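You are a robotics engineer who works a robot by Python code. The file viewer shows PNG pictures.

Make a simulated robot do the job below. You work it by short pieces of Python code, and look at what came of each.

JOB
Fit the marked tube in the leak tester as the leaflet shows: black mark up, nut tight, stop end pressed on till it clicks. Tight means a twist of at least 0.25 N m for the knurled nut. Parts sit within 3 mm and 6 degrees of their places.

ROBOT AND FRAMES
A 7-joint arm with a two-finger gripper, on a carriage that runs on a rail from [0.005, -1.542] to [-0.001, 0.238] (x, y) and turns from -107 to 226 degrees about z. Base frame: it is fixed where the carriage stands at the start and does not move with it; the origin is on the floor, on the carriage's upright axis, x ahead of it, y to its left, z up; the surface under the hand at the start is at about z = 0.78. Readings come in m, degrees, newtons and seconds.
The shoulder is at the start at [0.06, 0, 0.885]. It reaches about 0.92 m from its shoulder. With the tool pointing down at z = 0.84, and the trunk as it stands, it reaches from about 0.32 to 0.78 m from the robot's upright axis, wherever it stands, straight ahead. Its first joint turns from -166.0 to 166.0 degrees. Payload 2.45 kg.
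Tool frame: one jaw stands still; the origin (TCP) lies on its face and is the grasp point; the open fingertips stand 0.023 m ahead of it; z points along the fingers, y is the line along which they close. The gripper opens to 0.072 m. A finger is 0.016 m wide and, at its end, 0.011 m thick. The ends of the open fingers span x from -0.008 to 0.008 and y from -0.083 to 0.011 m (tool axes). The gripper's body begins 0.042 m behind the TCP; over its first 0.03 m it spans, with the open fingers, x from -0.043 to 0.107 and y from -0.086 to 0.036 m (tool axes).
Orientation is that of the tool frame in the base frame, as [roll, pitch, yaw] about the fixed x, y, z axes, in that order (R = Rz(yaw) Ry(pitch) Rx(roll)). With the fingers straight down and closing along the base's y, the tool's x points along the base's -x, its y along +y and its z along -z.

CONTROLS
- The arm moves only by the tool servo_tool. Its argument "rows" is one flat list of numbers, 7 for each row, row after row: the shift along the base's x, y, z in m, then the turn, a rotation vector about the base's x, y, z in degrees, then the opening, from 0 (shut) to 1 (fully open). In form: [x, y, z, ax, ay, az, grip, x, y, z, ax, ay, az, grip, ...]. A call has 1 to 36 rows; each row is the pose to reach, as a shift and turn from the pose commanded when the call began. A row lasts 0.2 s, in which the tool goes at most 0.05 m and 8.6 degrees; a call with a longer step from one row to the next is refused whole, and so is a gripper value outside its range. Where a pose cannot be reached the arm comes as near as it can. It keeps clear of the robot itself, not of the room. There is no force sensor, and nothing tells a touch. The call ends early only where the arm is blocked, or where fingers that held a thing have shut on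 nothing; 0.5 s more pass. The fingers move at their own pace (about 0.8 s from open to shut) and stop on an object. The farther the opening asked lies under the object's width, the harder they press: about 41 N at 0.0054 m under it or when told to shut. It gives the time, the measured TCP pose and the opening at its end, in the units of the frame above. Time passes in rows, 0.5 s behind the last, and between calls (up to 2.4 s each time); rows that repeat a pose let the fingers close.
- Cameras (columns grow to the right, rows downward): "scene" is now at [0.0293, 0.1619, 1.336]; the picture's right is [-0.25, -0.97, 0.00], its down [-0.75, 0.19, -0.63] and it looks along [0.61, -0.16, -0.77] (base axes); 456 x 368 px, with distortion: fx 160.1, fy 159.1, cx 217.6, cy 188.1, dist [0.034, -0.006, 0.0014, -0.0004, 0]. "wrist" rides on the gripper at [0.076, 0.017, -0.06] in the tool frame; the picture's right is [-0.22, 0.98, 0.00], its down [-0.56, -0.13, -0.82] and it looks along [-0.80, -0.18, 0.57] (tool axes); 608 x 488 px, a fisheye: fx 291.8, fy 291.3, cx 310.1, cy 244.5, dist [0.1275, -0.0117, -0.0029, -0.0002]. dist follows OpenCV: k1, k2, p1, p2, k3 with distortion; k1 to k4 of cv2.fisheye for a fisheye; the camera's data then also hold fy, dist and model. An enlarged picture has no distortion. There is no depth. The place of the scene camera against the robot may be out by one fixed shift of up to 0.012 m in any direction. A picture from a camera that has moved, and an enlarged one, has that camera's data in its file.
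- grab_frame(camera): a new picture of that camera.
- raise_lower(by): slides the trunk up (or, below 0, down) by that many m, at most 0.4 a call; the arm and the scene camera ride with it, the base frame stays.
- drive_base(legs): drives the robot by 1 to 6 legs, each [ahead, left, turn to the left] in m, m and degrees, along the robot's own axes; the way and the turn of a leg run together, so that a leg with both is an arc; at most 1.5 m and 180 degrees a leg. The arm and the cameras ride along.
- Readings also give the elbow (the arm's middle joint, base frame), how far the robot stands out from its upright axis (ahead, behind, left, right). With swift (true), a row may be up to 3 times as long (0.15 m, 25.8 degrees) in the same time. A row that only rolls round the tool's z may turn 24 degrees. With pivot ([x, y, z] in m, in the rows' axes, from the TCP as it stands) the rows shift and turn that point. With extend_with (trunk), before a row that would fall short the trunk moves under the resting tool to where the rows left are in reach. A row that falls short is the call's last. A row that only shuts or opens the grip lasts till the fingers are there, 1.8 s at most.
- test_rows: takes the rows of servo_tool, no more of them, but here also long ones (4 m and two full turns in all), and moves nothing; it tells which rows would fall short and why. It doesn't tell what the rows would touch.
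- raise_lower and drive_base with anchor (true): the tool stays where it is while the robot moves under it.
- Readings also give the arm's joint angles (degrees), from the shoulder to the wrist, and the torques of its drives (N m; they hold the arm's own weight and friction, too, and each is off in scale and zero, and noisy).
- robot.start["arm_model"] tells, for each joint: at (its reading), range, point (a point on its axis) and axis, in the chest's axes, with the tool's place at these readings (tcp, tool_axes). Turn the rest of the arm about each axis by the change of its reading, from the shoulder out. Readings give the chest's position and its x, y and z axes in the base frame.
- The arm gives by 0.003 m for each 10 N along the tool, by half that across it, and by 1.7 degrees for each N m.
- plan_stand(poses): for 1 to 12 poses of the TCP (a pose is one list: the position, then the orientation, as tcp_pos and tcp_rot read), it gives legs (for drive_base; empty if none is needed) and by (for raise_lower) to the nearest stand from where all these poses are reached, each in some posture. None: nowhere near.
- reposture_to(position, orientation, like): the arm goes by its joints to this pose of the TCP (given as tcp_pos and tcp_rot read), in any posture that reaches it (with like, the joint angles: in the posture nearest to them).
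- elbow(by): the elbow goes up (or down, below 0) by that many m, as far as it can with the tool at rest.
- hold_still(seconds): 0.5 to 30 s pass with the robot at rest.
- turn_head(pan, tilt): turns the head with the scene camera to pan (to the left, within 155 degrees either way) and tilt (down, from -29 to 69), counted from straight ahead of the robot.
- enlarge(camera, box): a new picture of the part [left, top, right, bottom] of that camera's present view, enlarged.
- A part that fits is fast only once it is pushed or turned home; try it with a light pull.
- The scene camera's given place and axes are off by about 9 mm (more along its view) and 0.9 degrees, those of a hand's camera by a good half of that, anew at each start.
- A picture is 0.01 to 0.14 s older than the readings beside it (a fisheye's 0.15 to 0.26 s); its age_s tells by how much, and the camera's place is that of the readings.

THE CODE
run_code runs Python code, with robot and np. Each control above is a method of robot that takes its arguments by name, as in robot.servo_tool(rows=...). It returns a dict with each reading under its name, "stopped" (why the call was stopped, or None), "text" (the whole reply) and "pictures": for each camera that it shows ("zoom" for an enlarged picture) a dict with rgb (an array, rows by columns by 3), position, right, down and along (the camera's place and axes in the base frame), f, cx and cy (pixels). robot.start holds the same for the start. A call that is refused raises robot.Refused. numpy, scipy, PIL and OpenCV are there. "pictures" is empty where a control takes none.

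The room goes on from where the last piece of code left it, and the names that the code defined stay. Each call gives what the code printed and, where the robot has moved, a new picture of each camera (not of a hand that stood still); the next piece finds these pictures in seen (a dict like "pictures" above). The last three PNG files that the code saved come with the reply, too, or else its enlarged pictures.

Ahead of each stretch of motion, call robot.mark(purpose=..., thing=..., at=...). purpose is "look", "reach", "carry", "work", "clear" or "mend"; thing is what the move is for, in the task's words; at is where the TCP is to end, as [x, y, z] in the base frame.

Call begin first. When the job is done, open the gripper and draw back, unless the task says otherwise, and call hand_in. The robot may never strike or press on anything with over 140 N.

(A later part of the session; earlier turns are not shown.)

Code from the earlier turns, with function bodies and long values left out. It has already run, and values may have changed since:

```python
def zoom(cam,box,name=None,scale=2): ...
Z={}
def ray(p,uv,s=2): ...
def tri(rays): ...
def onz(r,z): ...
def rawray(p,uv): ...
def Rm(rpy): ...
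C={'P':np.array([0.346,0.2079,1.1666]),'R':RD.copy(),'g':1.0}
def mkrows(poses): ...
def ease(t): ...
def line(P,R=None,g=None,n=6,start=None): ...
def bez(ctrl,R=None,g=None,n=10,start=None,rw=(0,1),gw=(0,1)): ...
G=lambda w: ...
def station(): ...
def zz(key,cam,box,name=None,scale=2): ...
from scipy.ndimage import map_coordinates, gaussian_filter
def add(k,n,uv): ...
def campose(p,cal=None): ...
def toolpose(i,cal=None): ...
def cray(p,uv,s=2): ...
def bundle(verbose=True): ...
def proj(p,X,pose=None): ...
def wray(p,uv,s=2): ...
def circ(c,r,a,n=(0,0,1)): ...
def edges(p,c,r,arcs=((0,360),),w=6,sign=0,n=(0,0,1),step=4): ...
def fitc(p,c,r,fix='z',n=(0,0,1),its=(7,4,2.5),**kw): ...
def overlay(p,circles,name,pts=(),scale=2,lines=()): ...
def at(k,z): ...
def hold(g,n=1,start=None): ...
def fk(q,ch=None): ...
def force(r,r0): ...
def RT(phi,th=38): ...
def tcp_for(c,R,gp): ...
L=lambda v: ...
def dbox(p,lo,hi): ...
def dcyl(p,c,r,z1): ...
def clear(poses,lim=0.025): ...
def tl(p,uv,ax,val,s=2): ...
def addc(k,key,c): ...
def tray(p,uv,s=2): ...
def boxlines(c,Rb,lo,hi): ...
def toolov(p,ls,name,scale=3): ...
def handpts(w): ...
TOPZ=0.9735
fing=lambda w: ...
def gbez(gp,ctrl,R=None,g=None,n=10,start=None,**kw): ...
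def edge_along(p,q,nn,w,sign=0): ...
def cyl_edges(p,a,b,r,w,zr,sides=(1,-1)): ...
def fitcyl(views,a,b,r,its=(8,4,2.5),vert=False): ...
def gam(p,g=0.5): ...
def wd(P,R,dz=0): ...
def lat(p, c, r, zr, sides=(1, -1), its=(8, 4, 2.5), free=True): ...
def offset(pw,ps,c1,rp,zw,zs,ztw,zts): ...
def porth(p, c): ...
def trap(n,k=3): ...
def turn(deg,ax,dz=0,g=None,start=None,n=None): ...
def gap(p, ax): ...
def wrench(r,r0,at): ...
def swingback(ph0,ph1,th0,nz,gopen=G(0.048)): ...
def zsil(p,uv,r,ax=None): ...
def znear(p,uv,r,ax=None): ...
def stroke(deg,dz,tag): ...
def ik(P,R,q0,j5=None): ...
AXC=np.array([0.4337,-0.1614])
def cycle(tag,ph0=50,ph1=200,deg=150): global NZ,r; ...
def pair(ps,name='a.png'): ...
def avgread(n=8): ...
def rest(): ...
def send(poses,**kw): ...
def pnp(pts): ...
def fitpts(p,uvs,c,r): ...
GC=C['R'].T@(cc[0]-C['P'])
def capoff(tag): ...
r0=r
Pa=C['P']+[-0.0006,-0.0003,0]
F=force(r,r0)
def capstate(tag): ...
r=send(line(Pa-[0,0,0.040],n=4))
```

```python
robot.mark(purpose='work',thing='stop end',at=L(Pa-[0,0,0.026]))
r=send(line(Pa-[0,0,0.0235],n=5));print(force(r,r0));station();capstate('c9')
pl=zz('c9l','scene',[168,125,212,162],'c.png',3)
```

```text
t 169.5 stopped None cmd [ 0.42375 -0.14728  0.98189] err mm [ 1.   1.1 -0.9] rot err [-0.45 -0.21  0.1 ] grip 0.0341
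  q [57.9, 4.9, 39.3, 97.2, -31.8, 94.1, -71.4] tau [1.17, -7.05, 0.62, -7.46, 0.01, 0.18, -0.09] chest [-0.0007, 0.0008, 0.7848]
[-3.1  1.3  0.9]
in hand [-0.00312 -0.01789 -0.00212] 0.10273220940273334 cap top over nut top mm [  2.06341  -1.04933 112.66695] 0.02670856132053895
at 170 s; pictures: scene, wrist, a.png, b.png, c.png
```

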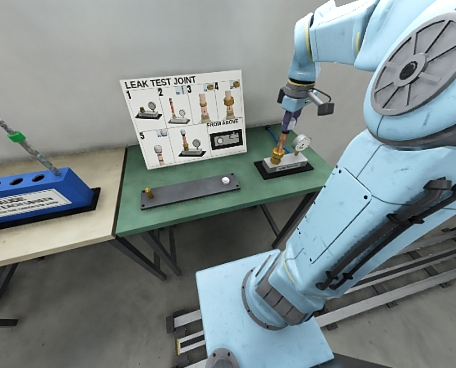

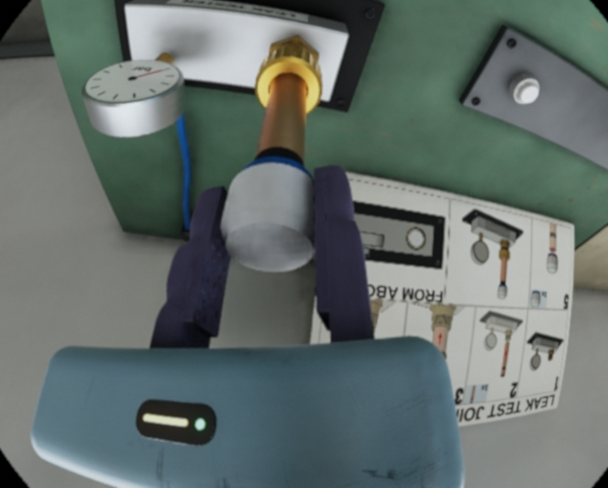

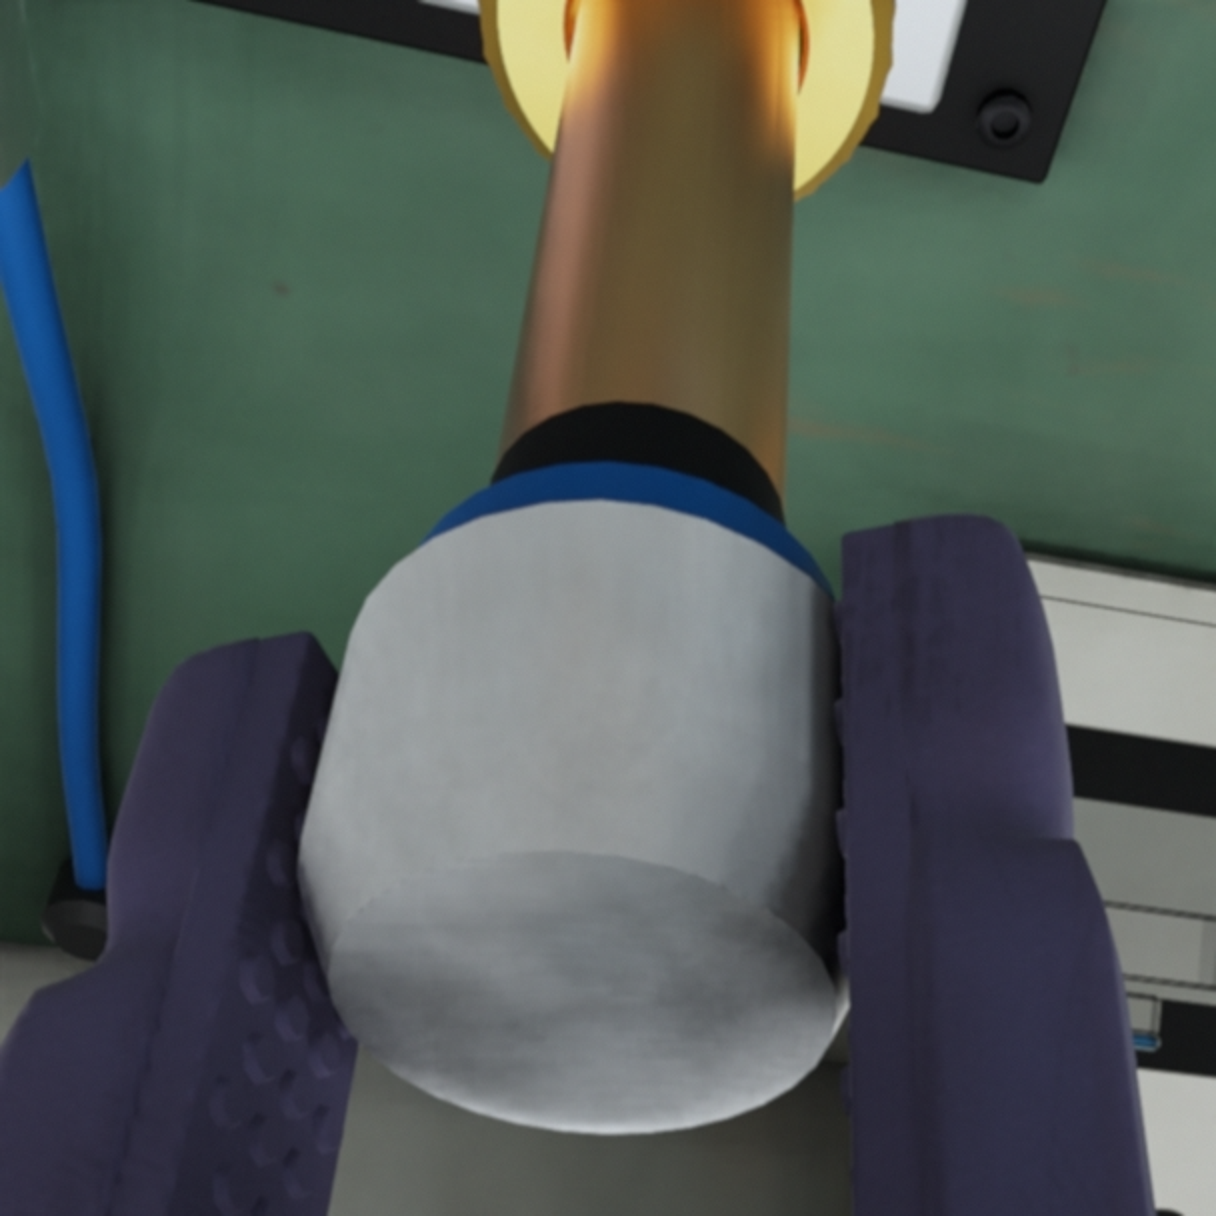

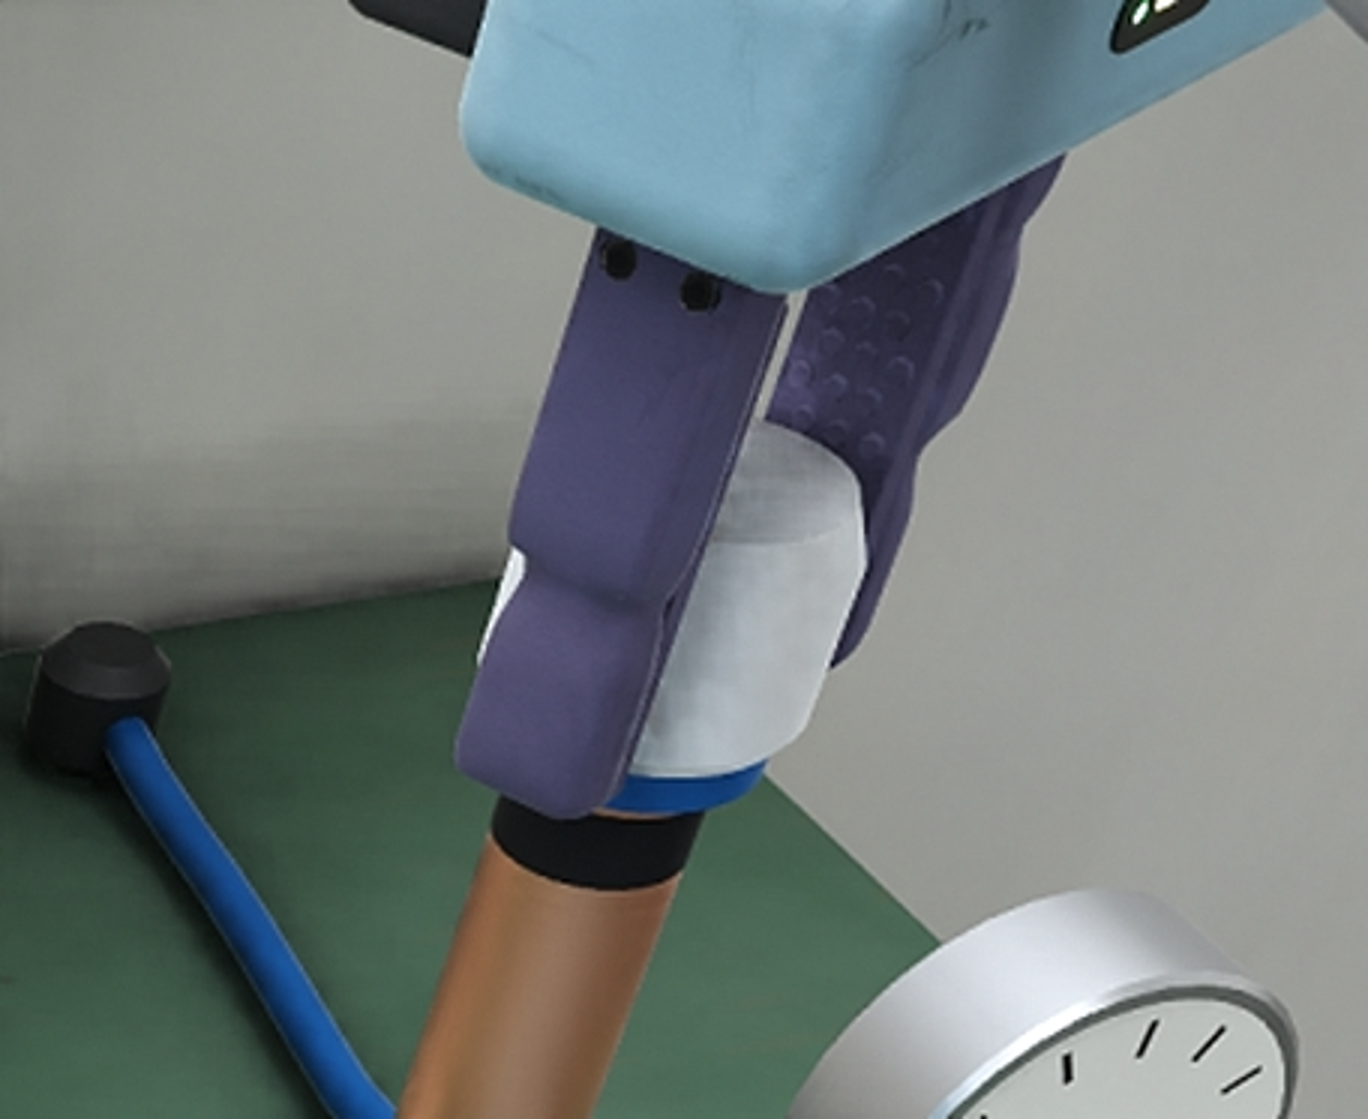

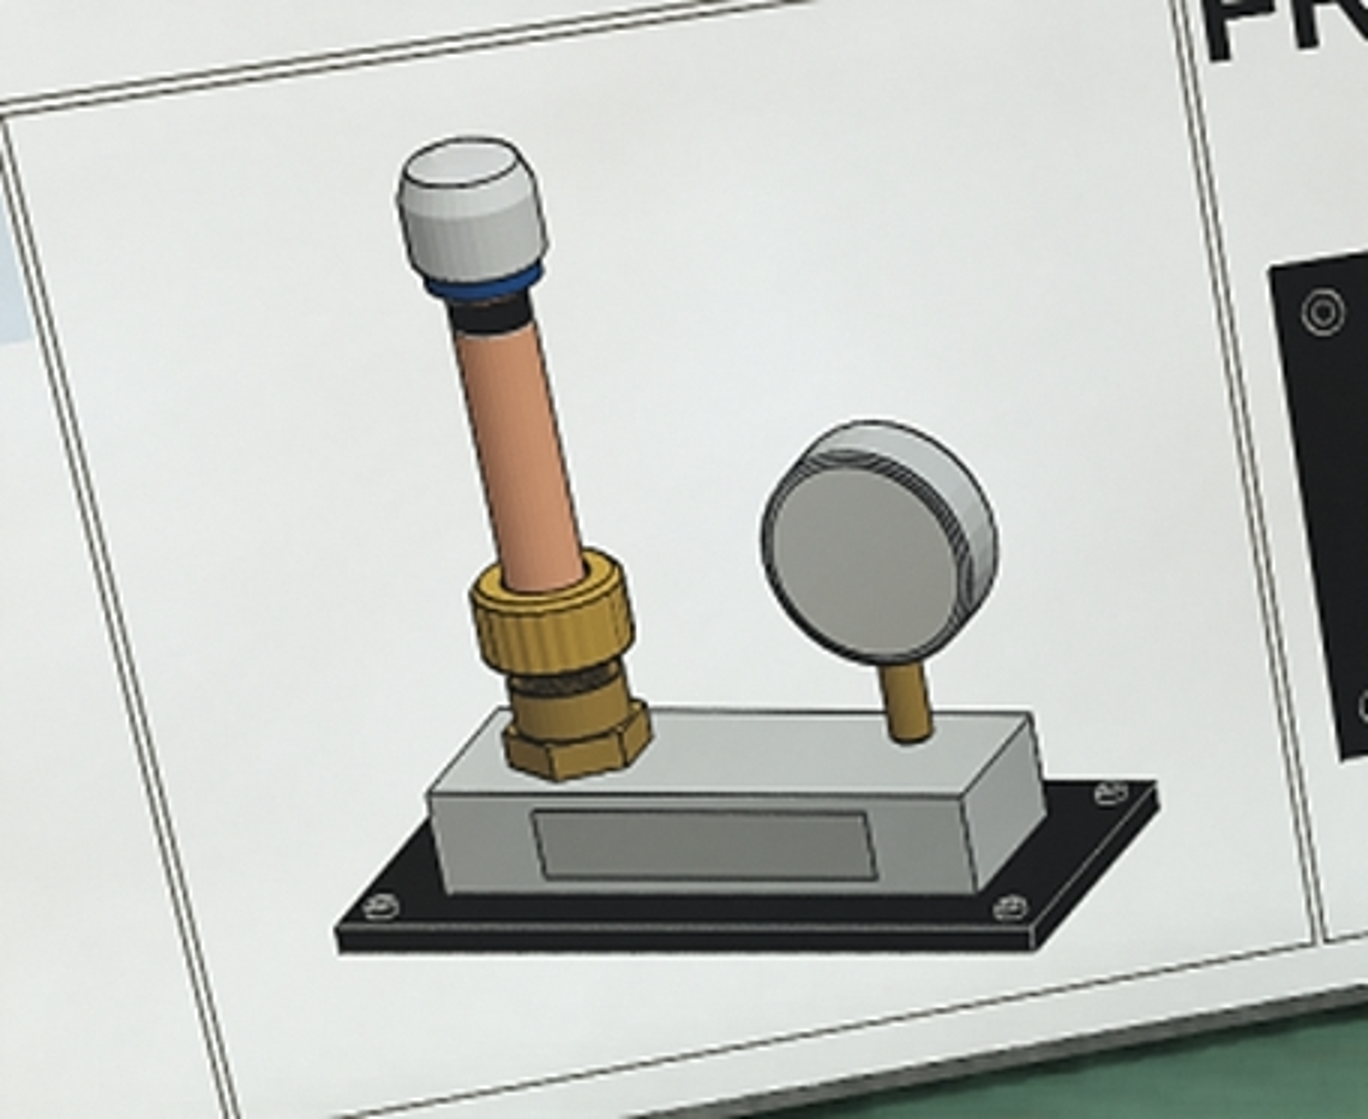

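```python
robot.mark(purpose='work',thing='stop end',at=L(Pa-[0,0,0.0245]))
r=send(line(Pa-[0,0,0.0208],n=2));print(force(r,r0));station();capstate('c10')
```

```text
t 170.2 stopped None cmd [ 0.42375 -0.14728  0.98459] err mm [-1.   1.3 -1.7] rot err [-0.41 -0.3   0.2 ] grip 0.0341
  q [57.9, 4.8, 39.2, 97.0, -31.8, 94.5, -71.7] tau [1.36, -7.03, 0.42, -7.61, 0.02, 0.19, -0.01] chest [-0.0007, 0.0009, 0.7852]
[-3.3  1.2  1.3]
in hand [-0.0032  -0.01788 -0.00208] 0.09523643437725667 cap top over nut top mm [  1.77333  -0.75009 113.78348] 0.01610839891295554
at 170 s; pictures: scene, wrist, a.png, b.png
```

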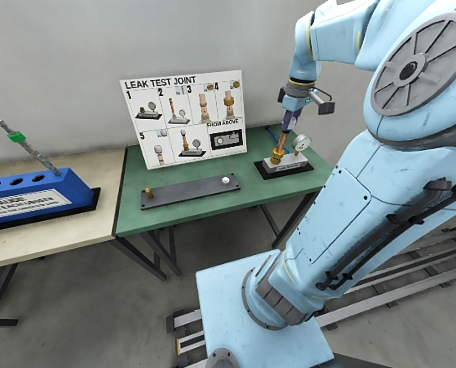

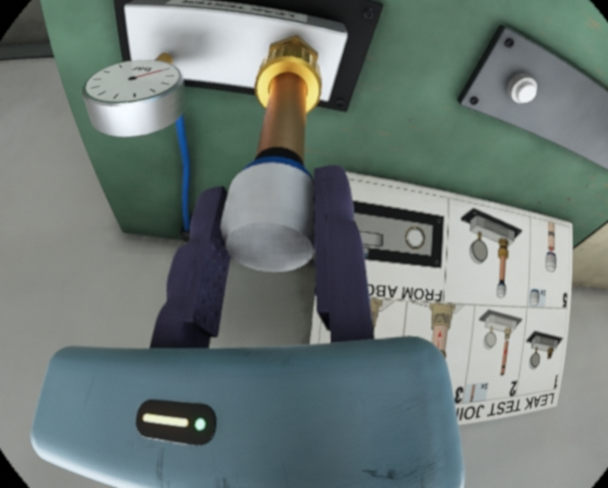

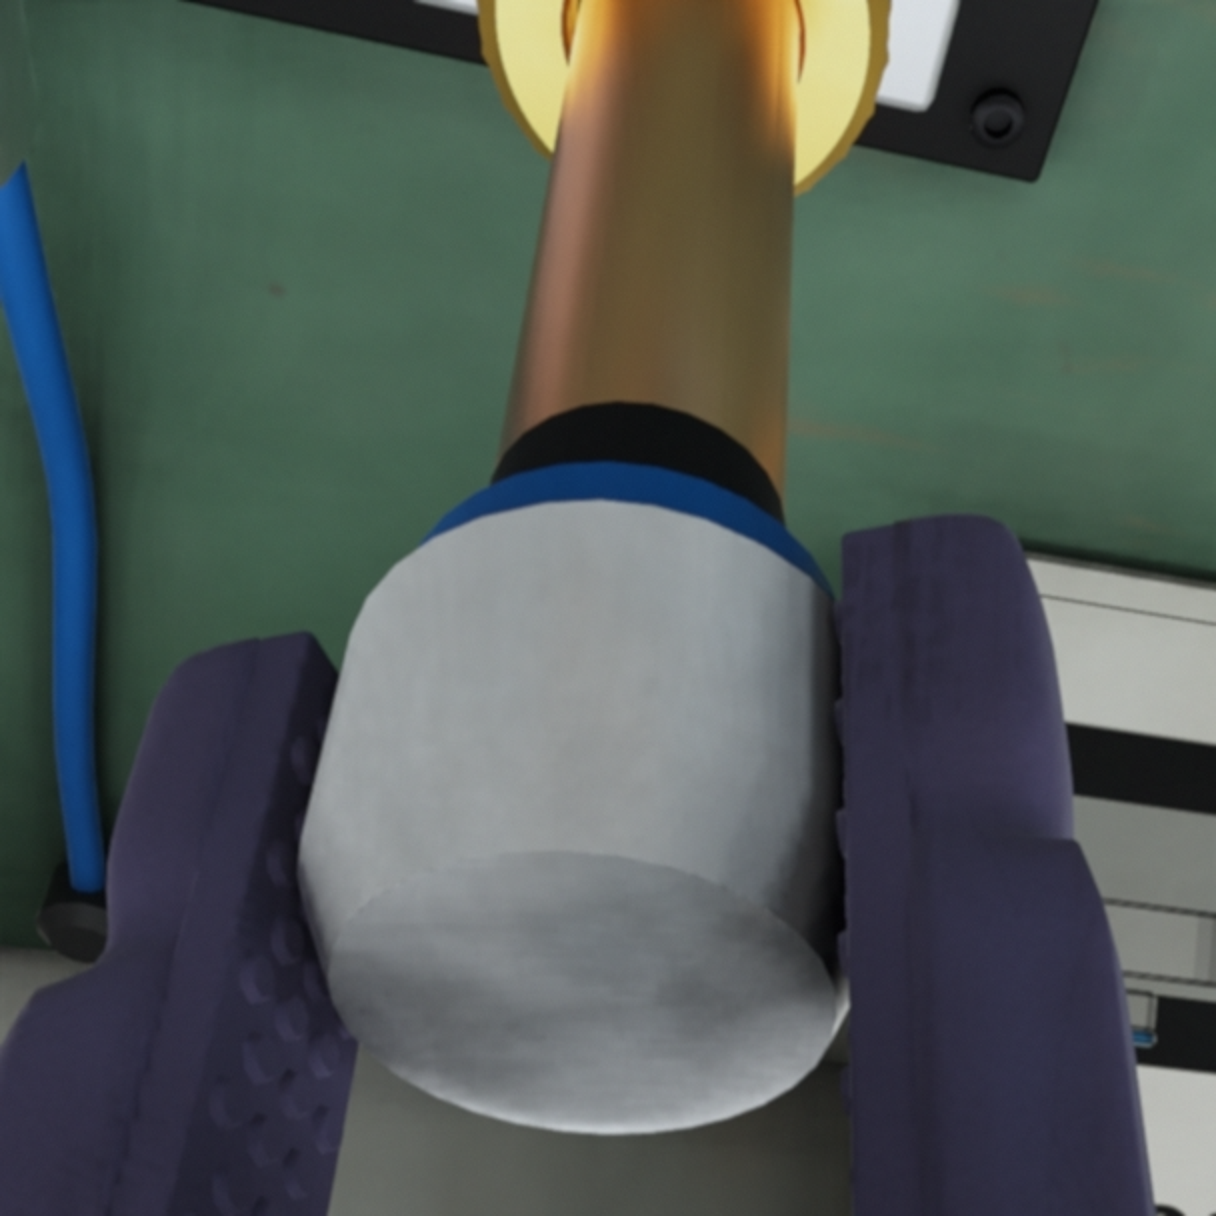

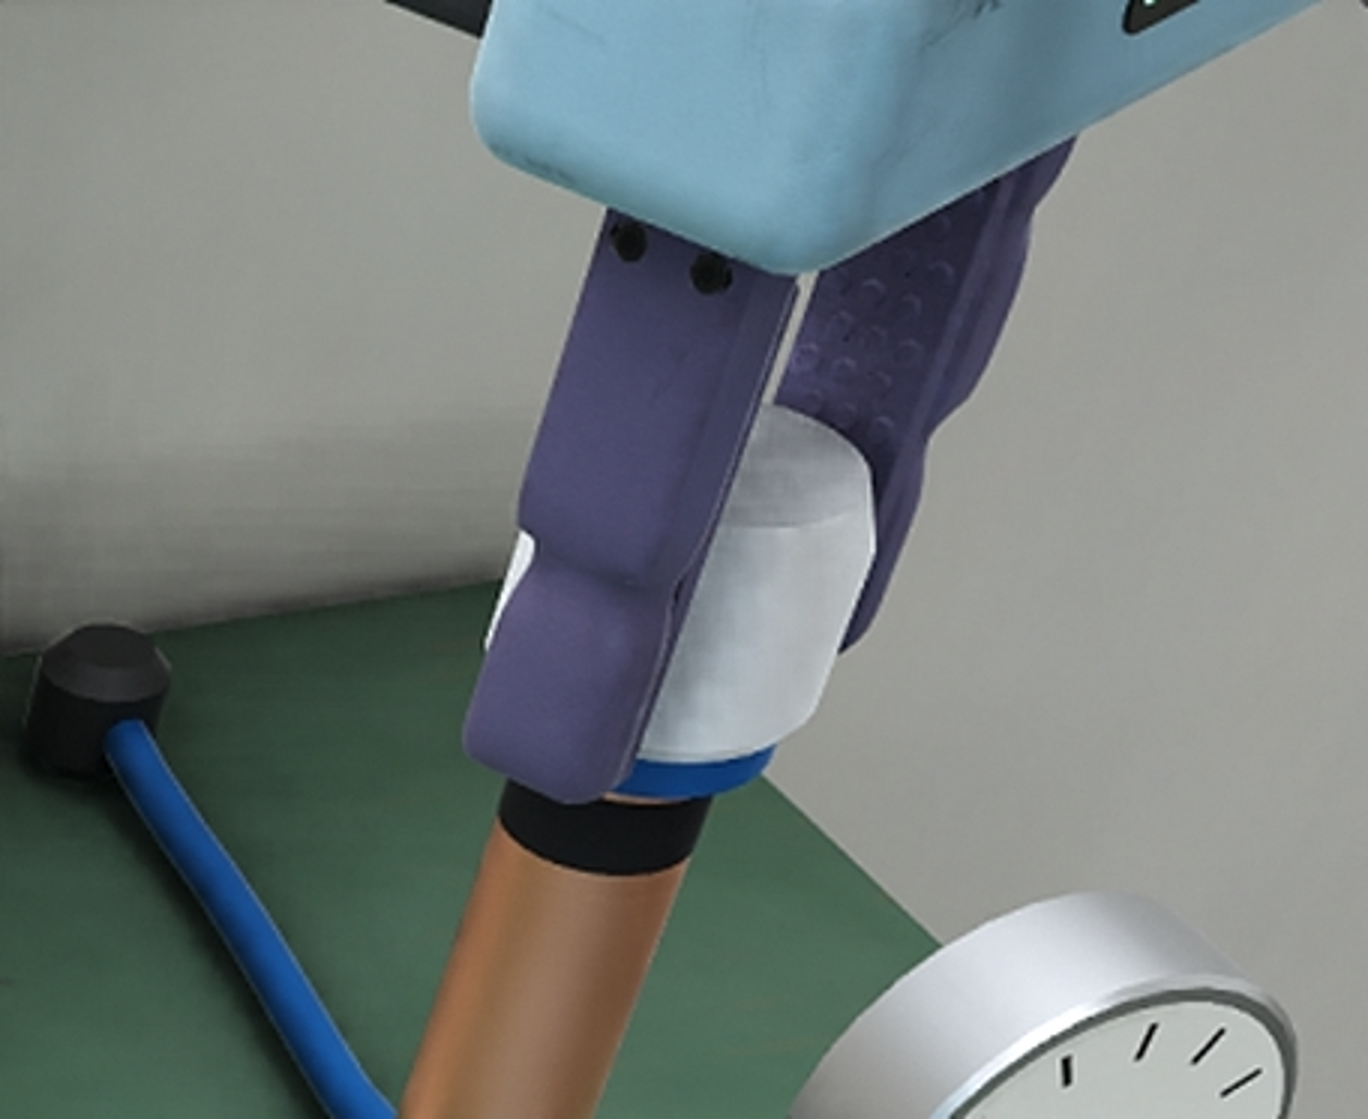

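```python
robot.mark(purpose='work',thing='marked tube',at=L(Pa-[0,0,0.0245]))
r=send(line(Pa+[0,-0.0003,-0.0285],n=4));print(force(r,r0));station();capstate('c11')
def azi(p,uv,r,ax):
    o,d=wray(p,uv);A=d[:2]@d[:2];B=d[:2]@(o[:2]-ax);Cc=((o[:2]-ax)**2).sum()-r*r;q=o[:2]+d[:2]*(-B-np.sqrt(B*B-A*Cc))/A-ax;return np.degrees(np.arctan2(q[1],q[0]))
def knurl(p,z):
    t,o_,ra=lat(p,AXC,.0208,(z-.008,z-.004) if p['rgb'].shape[1]!=456 else (z-.007,z+.006));ax=AXC+t*(o_-t@AXC)
    Tc=campose(p)[1];az=np.degrees(np.arctan2(*(Tc[:2]-ax)[::-1]));A=az+np.arange(-45,45,0.25);im=p['rgb'].astype(float).sum(2)
    v=np.mean([map_coordinates(im,proj(p,circ([*ax,zz_],ra*0.992,np.radians(A)))[:,::-1].T,order=1) for zz_ in np.linspace(z-.005,z+.004,10)],0)
    g=np.abs(np.gradient(v));c=(g*np.exp(2j*np.pi*A/15)).sum();return round((np.angle(c)*15/2/np.pi)%15,2),round(abs(c)/g.sum(),2),round(ra,4)
pn=zz('c11n','scene',[262,144,292,169])
print('knurl phase at release',knurl(Z['t1d'],0.8595),'now',knurl(pn,0.858))
```

```text
t 171.2 stopped None cmd [ 0.42375 -0.14758  0.97689] err mm [-0.   2.6  3.2] rot err [-0.45 -0.21  0.1 ] grip 0.0341
  q [57.6, 5.0, 39.2, 97.3, -31.8, 93.8, -71.1] tau [0.38, -3.7, 0.03, -3.51, 0.03, -0.36, -0.04] chest [-0.0014, -0.0004, 0.7855]
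[  0.2   0.1 -11.9]
in hand [-0.00323 -0.01789 -0.00206] 0.1003381258834514 cap top over nut top mm [  1.89796  -0.7246  112.70696] 0.01577038028832689
knurl phase at release (np.float64(4.4), np.float64(0.41), np.float64(0.021)) now (np.float64(3.75), np.float64(0.37), np.float64(0.0208))
at 171 s; pictures: scene, wrist, a.png, b.png
```

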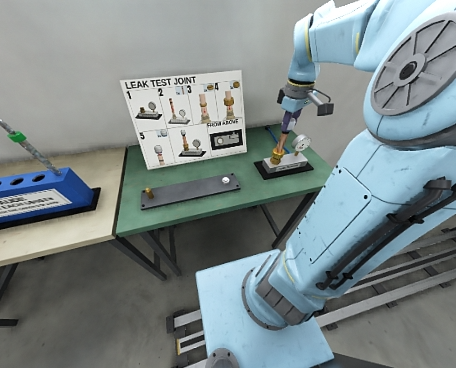

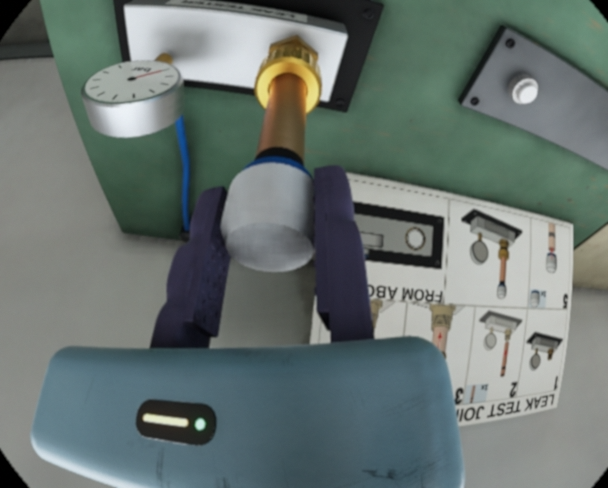

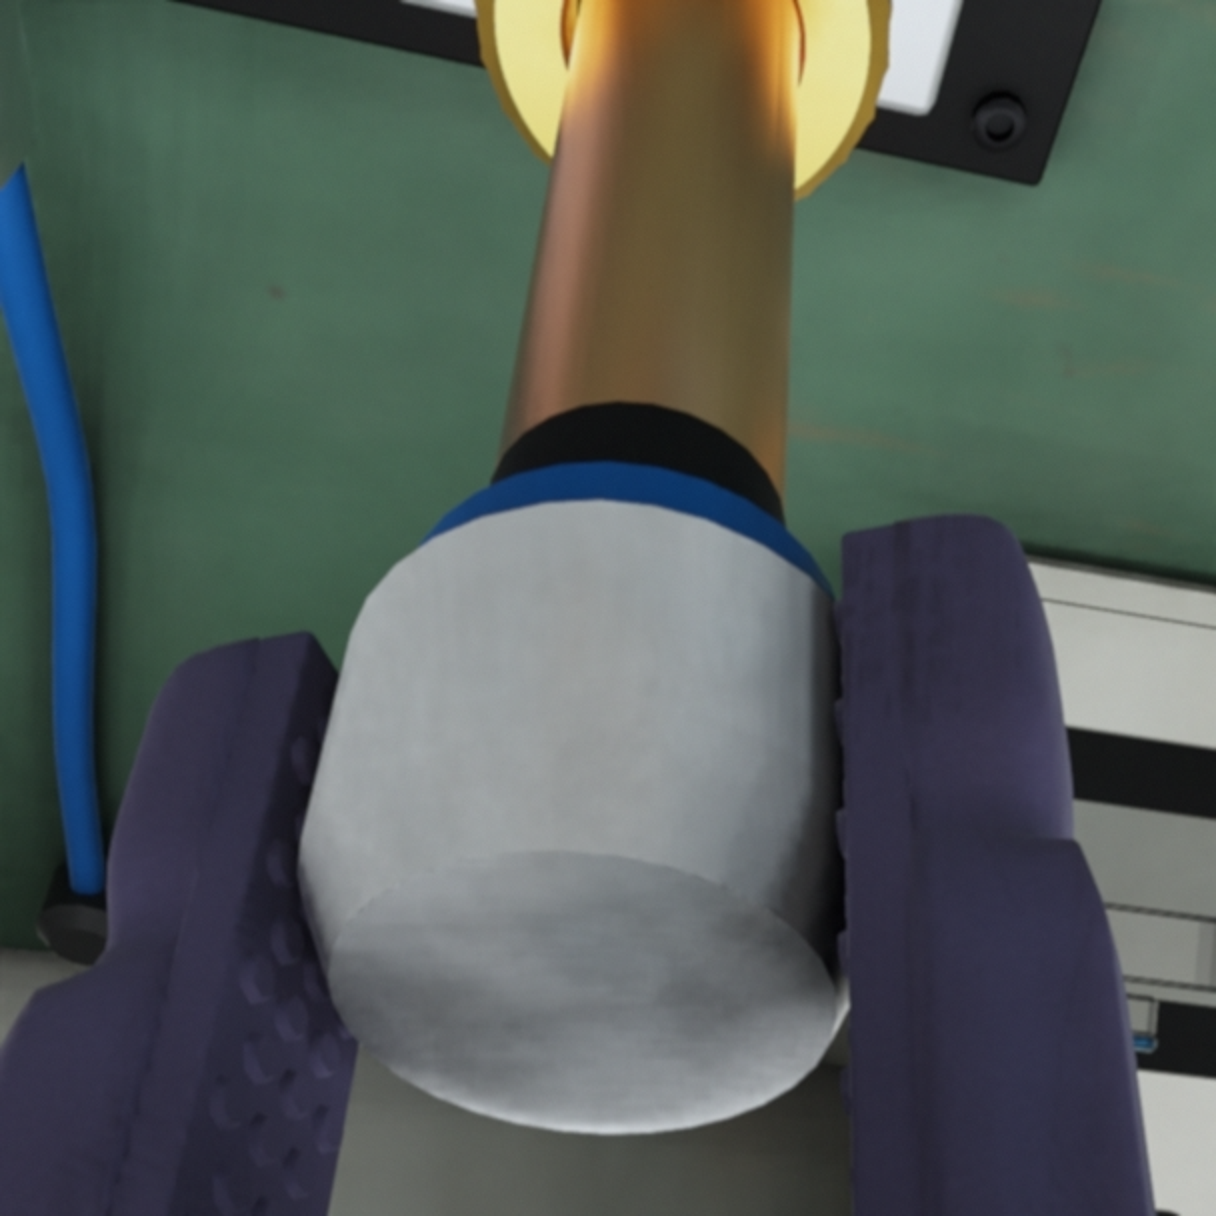

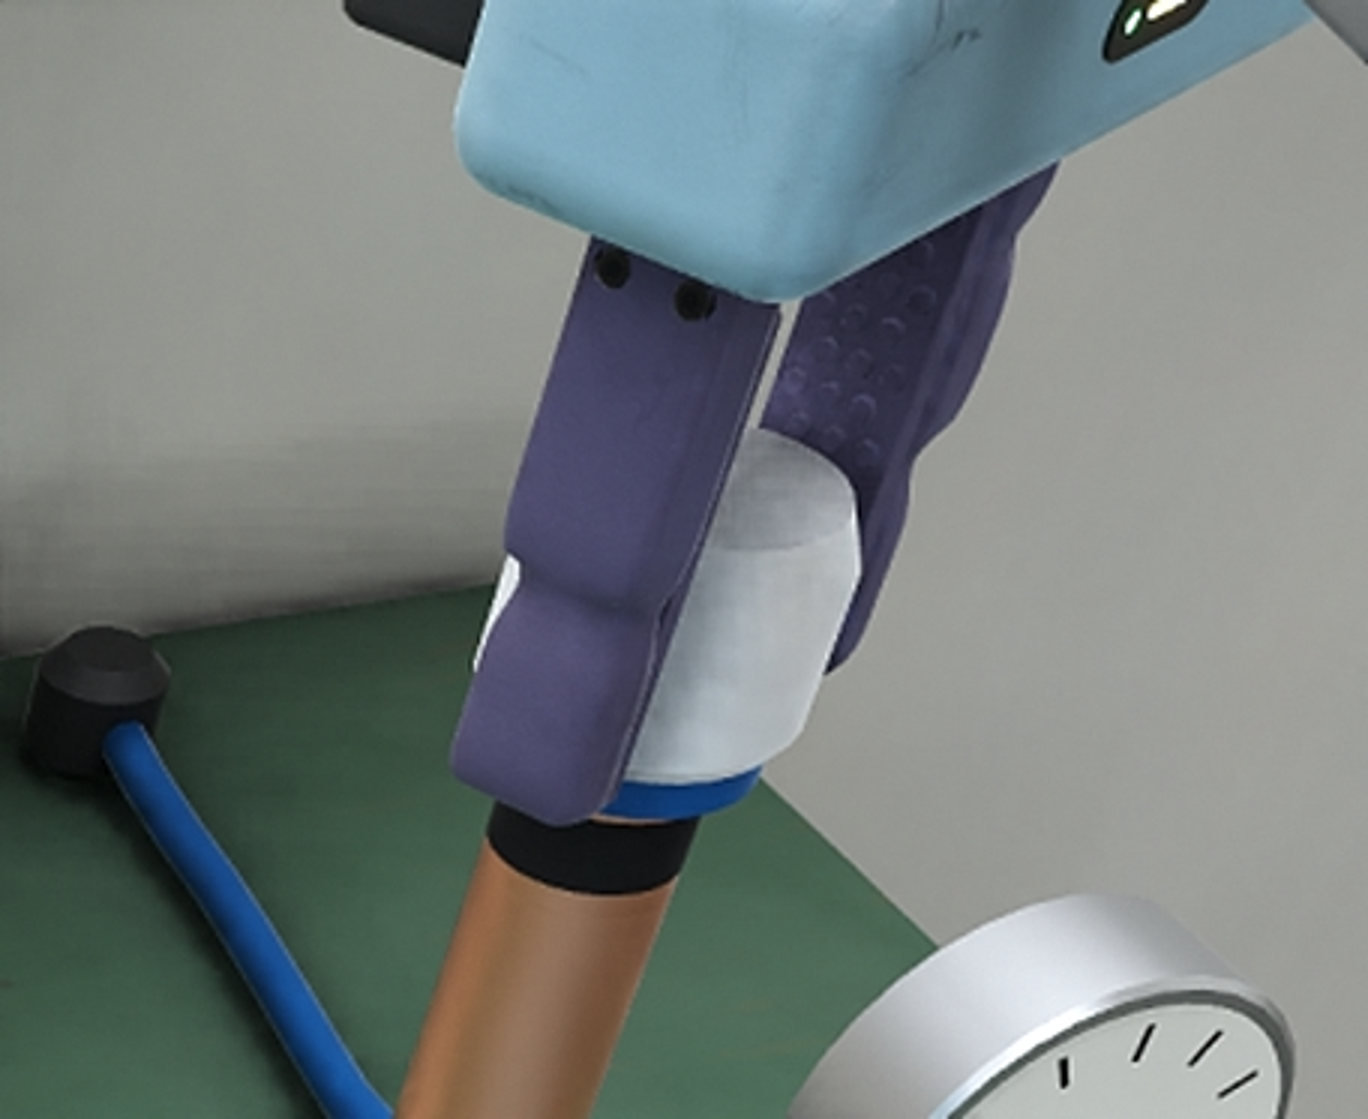

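```python
C['w']=0
yy=C['R'][:,1];P_=C['P']+[0,0,0.0025]
p0=(P_,C['R'],G(0.05));p1_=(P_+yy*0.004+[0,0,0.002],C['R'],G(0.05))
end=P_+[-0.04,-0.01,0.13]
poses=[p0,p1_]+bez([p1_[0]+[0,0,0.06],p1_[0]+[0,0,0.10],end],g=1.0,n=8,start=p1_)
t=robot.test_rows(rows=mkrows(poses))['text'];print(t)
if t.startswith('every'):
    robot.mark(purpose='clear',thing='stop end',at=L(end))
    r=send(poses);station()
    p3=zz('f1','scene',[248,105,328,180],'b.png',3);p2=zz('f2','wrist',[190,40,370,220],'a.png')
    a,b,e,Es=fitcyl([(p2,(0.875,0.92)),(p3,(0.875,0.945))],[*AXC,0.87],[*AXC,TOPZ],0.01097,its=(8,4,2.5));print(a,b,e,'lean deg',np.degrees((b-a)[:2]/0.1035))
    print(fitc(p3,[*b[:2],0.982],.015,fix='r',its=(6,3))[:3])
    print(knurl(zz('f3','scene',[262,144,292,169]),0.858))
```

```text
every row is in reach
t 173.7 stopped None cmd [ 0.38375 -0.15758  1.10939] err mm [0.3 1.2 0.8] rot err [-0.36 -0.17 -0.1 ] grip 0.0718
  q [64.2, 2.1, 40.5, 76.9, -46.2, 126.2, -93.8] tau [0.76, -5.18, 0.33, -7.66, -0.12, -0.19, -0.11] chest [-0.001, -0.0006, 0.7851]
[ 0.43332 -0.15984  0.87   ] [ 0.43151 -0.15856  0.9735 ] [(-0.096, 0.455), (-0.295, 0.427)] lean deg [-1.00061  0.71036]
(array([ 0.4294 , -0.1568 ,  0.98606]), 0.015, 0.09241944250372794)
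(np.float64(3.67), np.float64(0.38), np.float64(0.0208))
at 174 s; pictures: scene, wrist, b.png, a.png
```

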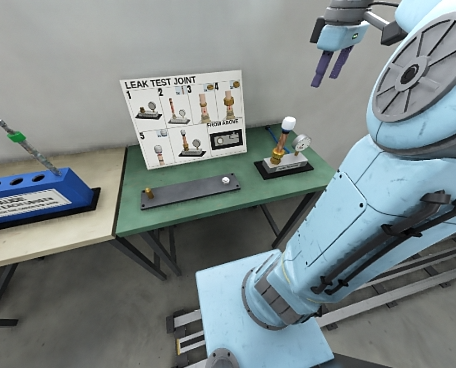

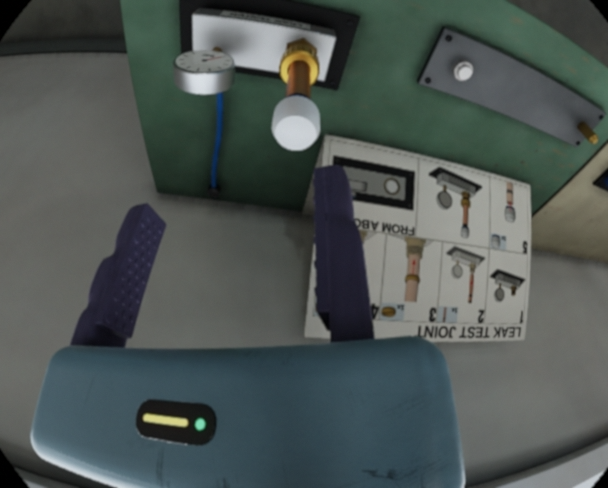

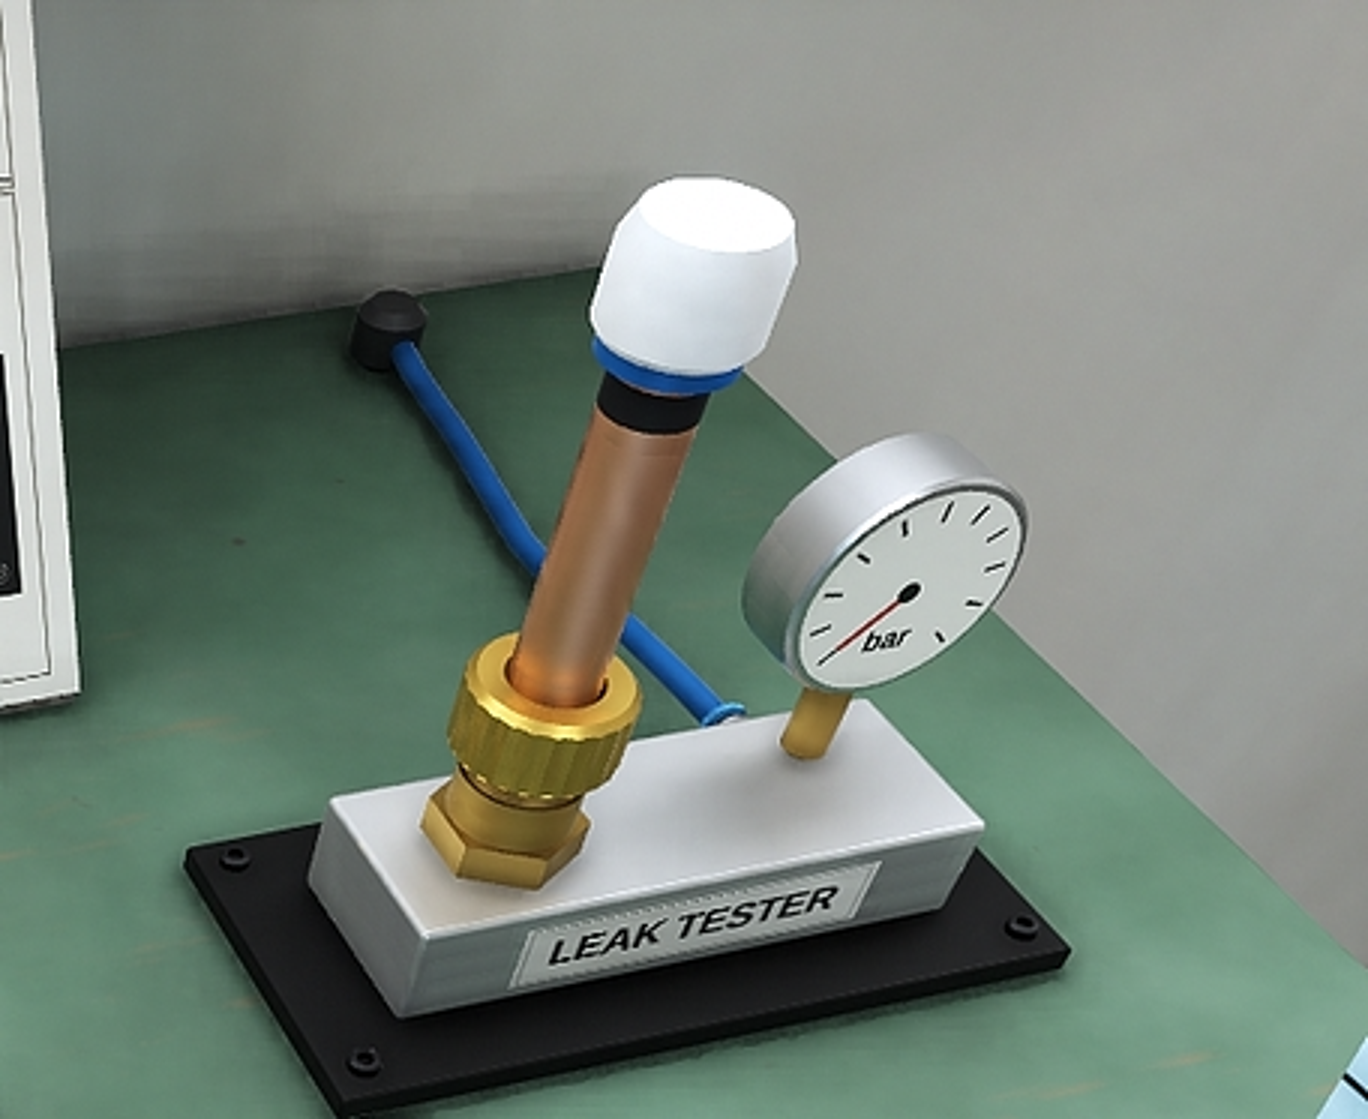

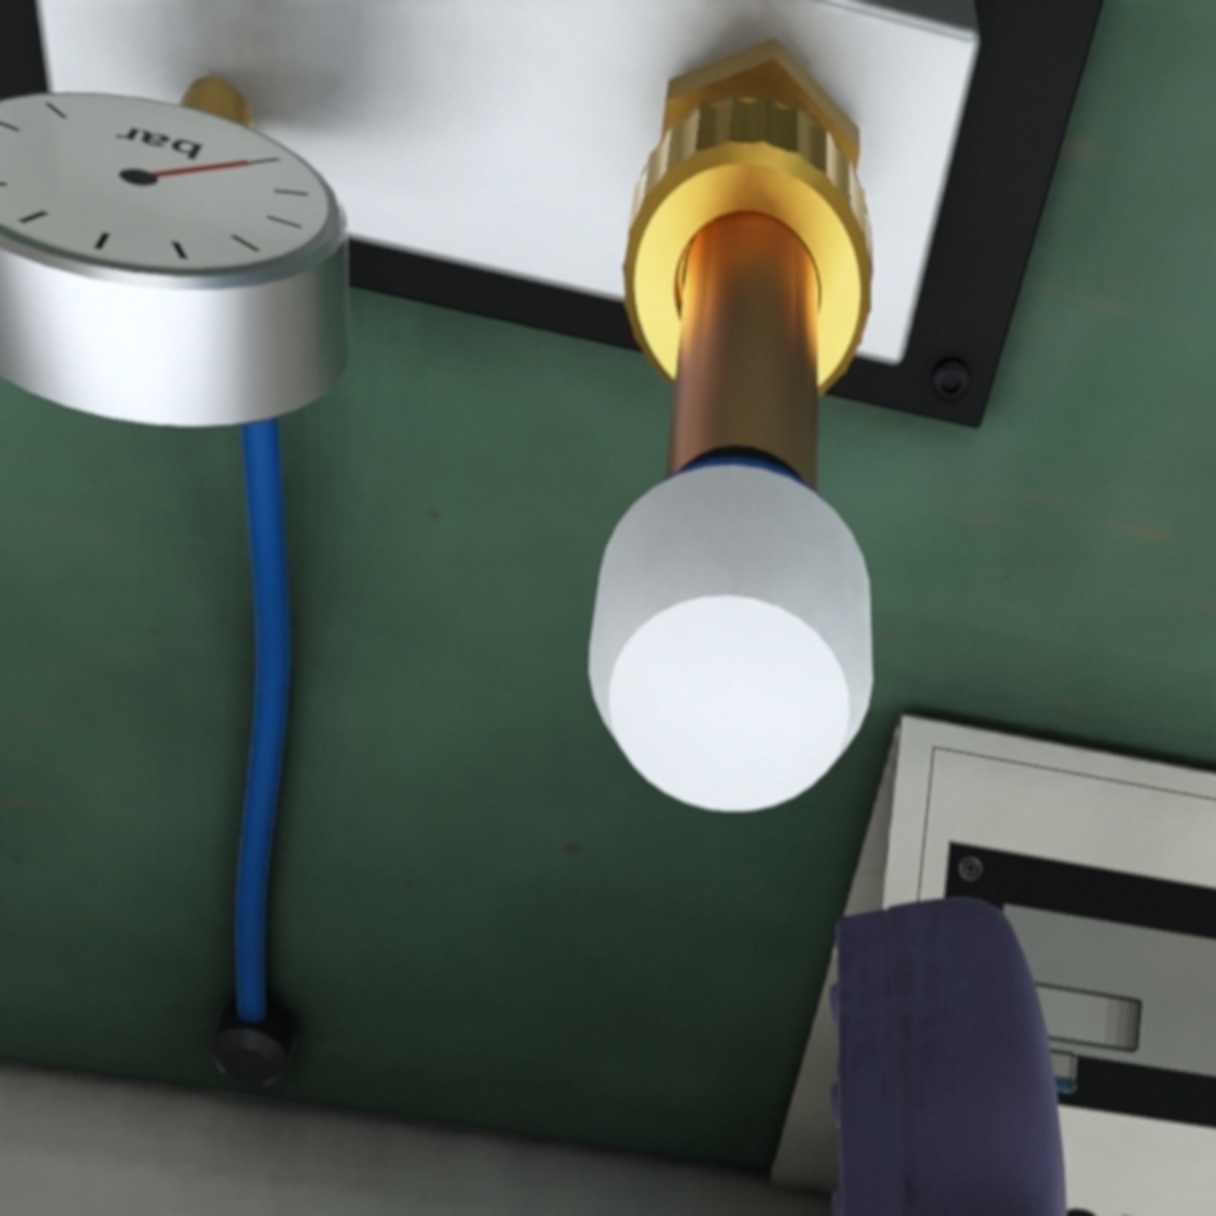

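```python
ps=zz('f4','scene',[258,110,324,165])
cw=fitc(p2,onz(wray(p2,(729,705)),0.982),.015,fix='z',sign=-1,its=(6,3));nw=fitc(p2,onz(wray(p2,(748,284)),0.869),.0183,fix='z',sign=-1,its=(5,3),arcs=((80,290),))
cs_=fitc(ps,[*AXC,0.982],.015,fix='z',sign=-1,its=(6,3));ns_=fitc(ps,[*AXC,0.869],.0183,fix='z',its=(3,2),arcs=((30,260),))
def mid(a,b): 
    rs=[]
    for p,c in (a,b):
        T=campose(p)[1];d=c-T;rs.append((T,d/np.linalg.norm(d)))
    return tri(rs)
ct=mid((p2,cw[0]),(ps,cs_[0]));nt=mid((p2,nw[0]),(ps,ns_[0]))
print(cw[:3],nw[:3]);print(ct,nt,'cap over nut mm',1000*(ct[0]-nt[0]))
```

```text
(array([ 0.43252, -0.16022,  0.982  ]), 0.015096324834623805, 0.031028930000625773) (array([ 0.43137, -0.16022,  0.869  ]), 0.01852143845791933, 0.025436986437867362)
(array([ 0.43222, -0.15998,  0.98359]), [np.float64(0.0007144996820400552), np.float64(0.0007144996820400869)]) (array([ 0.43171, -0.15987,  0.86964]), [np.float64(0.000670403346995446), np.float64(0.0006704033469953178)]) cap over nut mm [  0.50217  -0.11526 113.951  ]
at 174 s; pictures: 323_zoom.png
```

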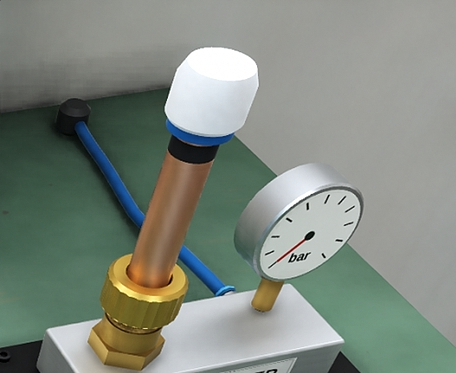

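Request:
hand_in()

```text
Handed in.
```

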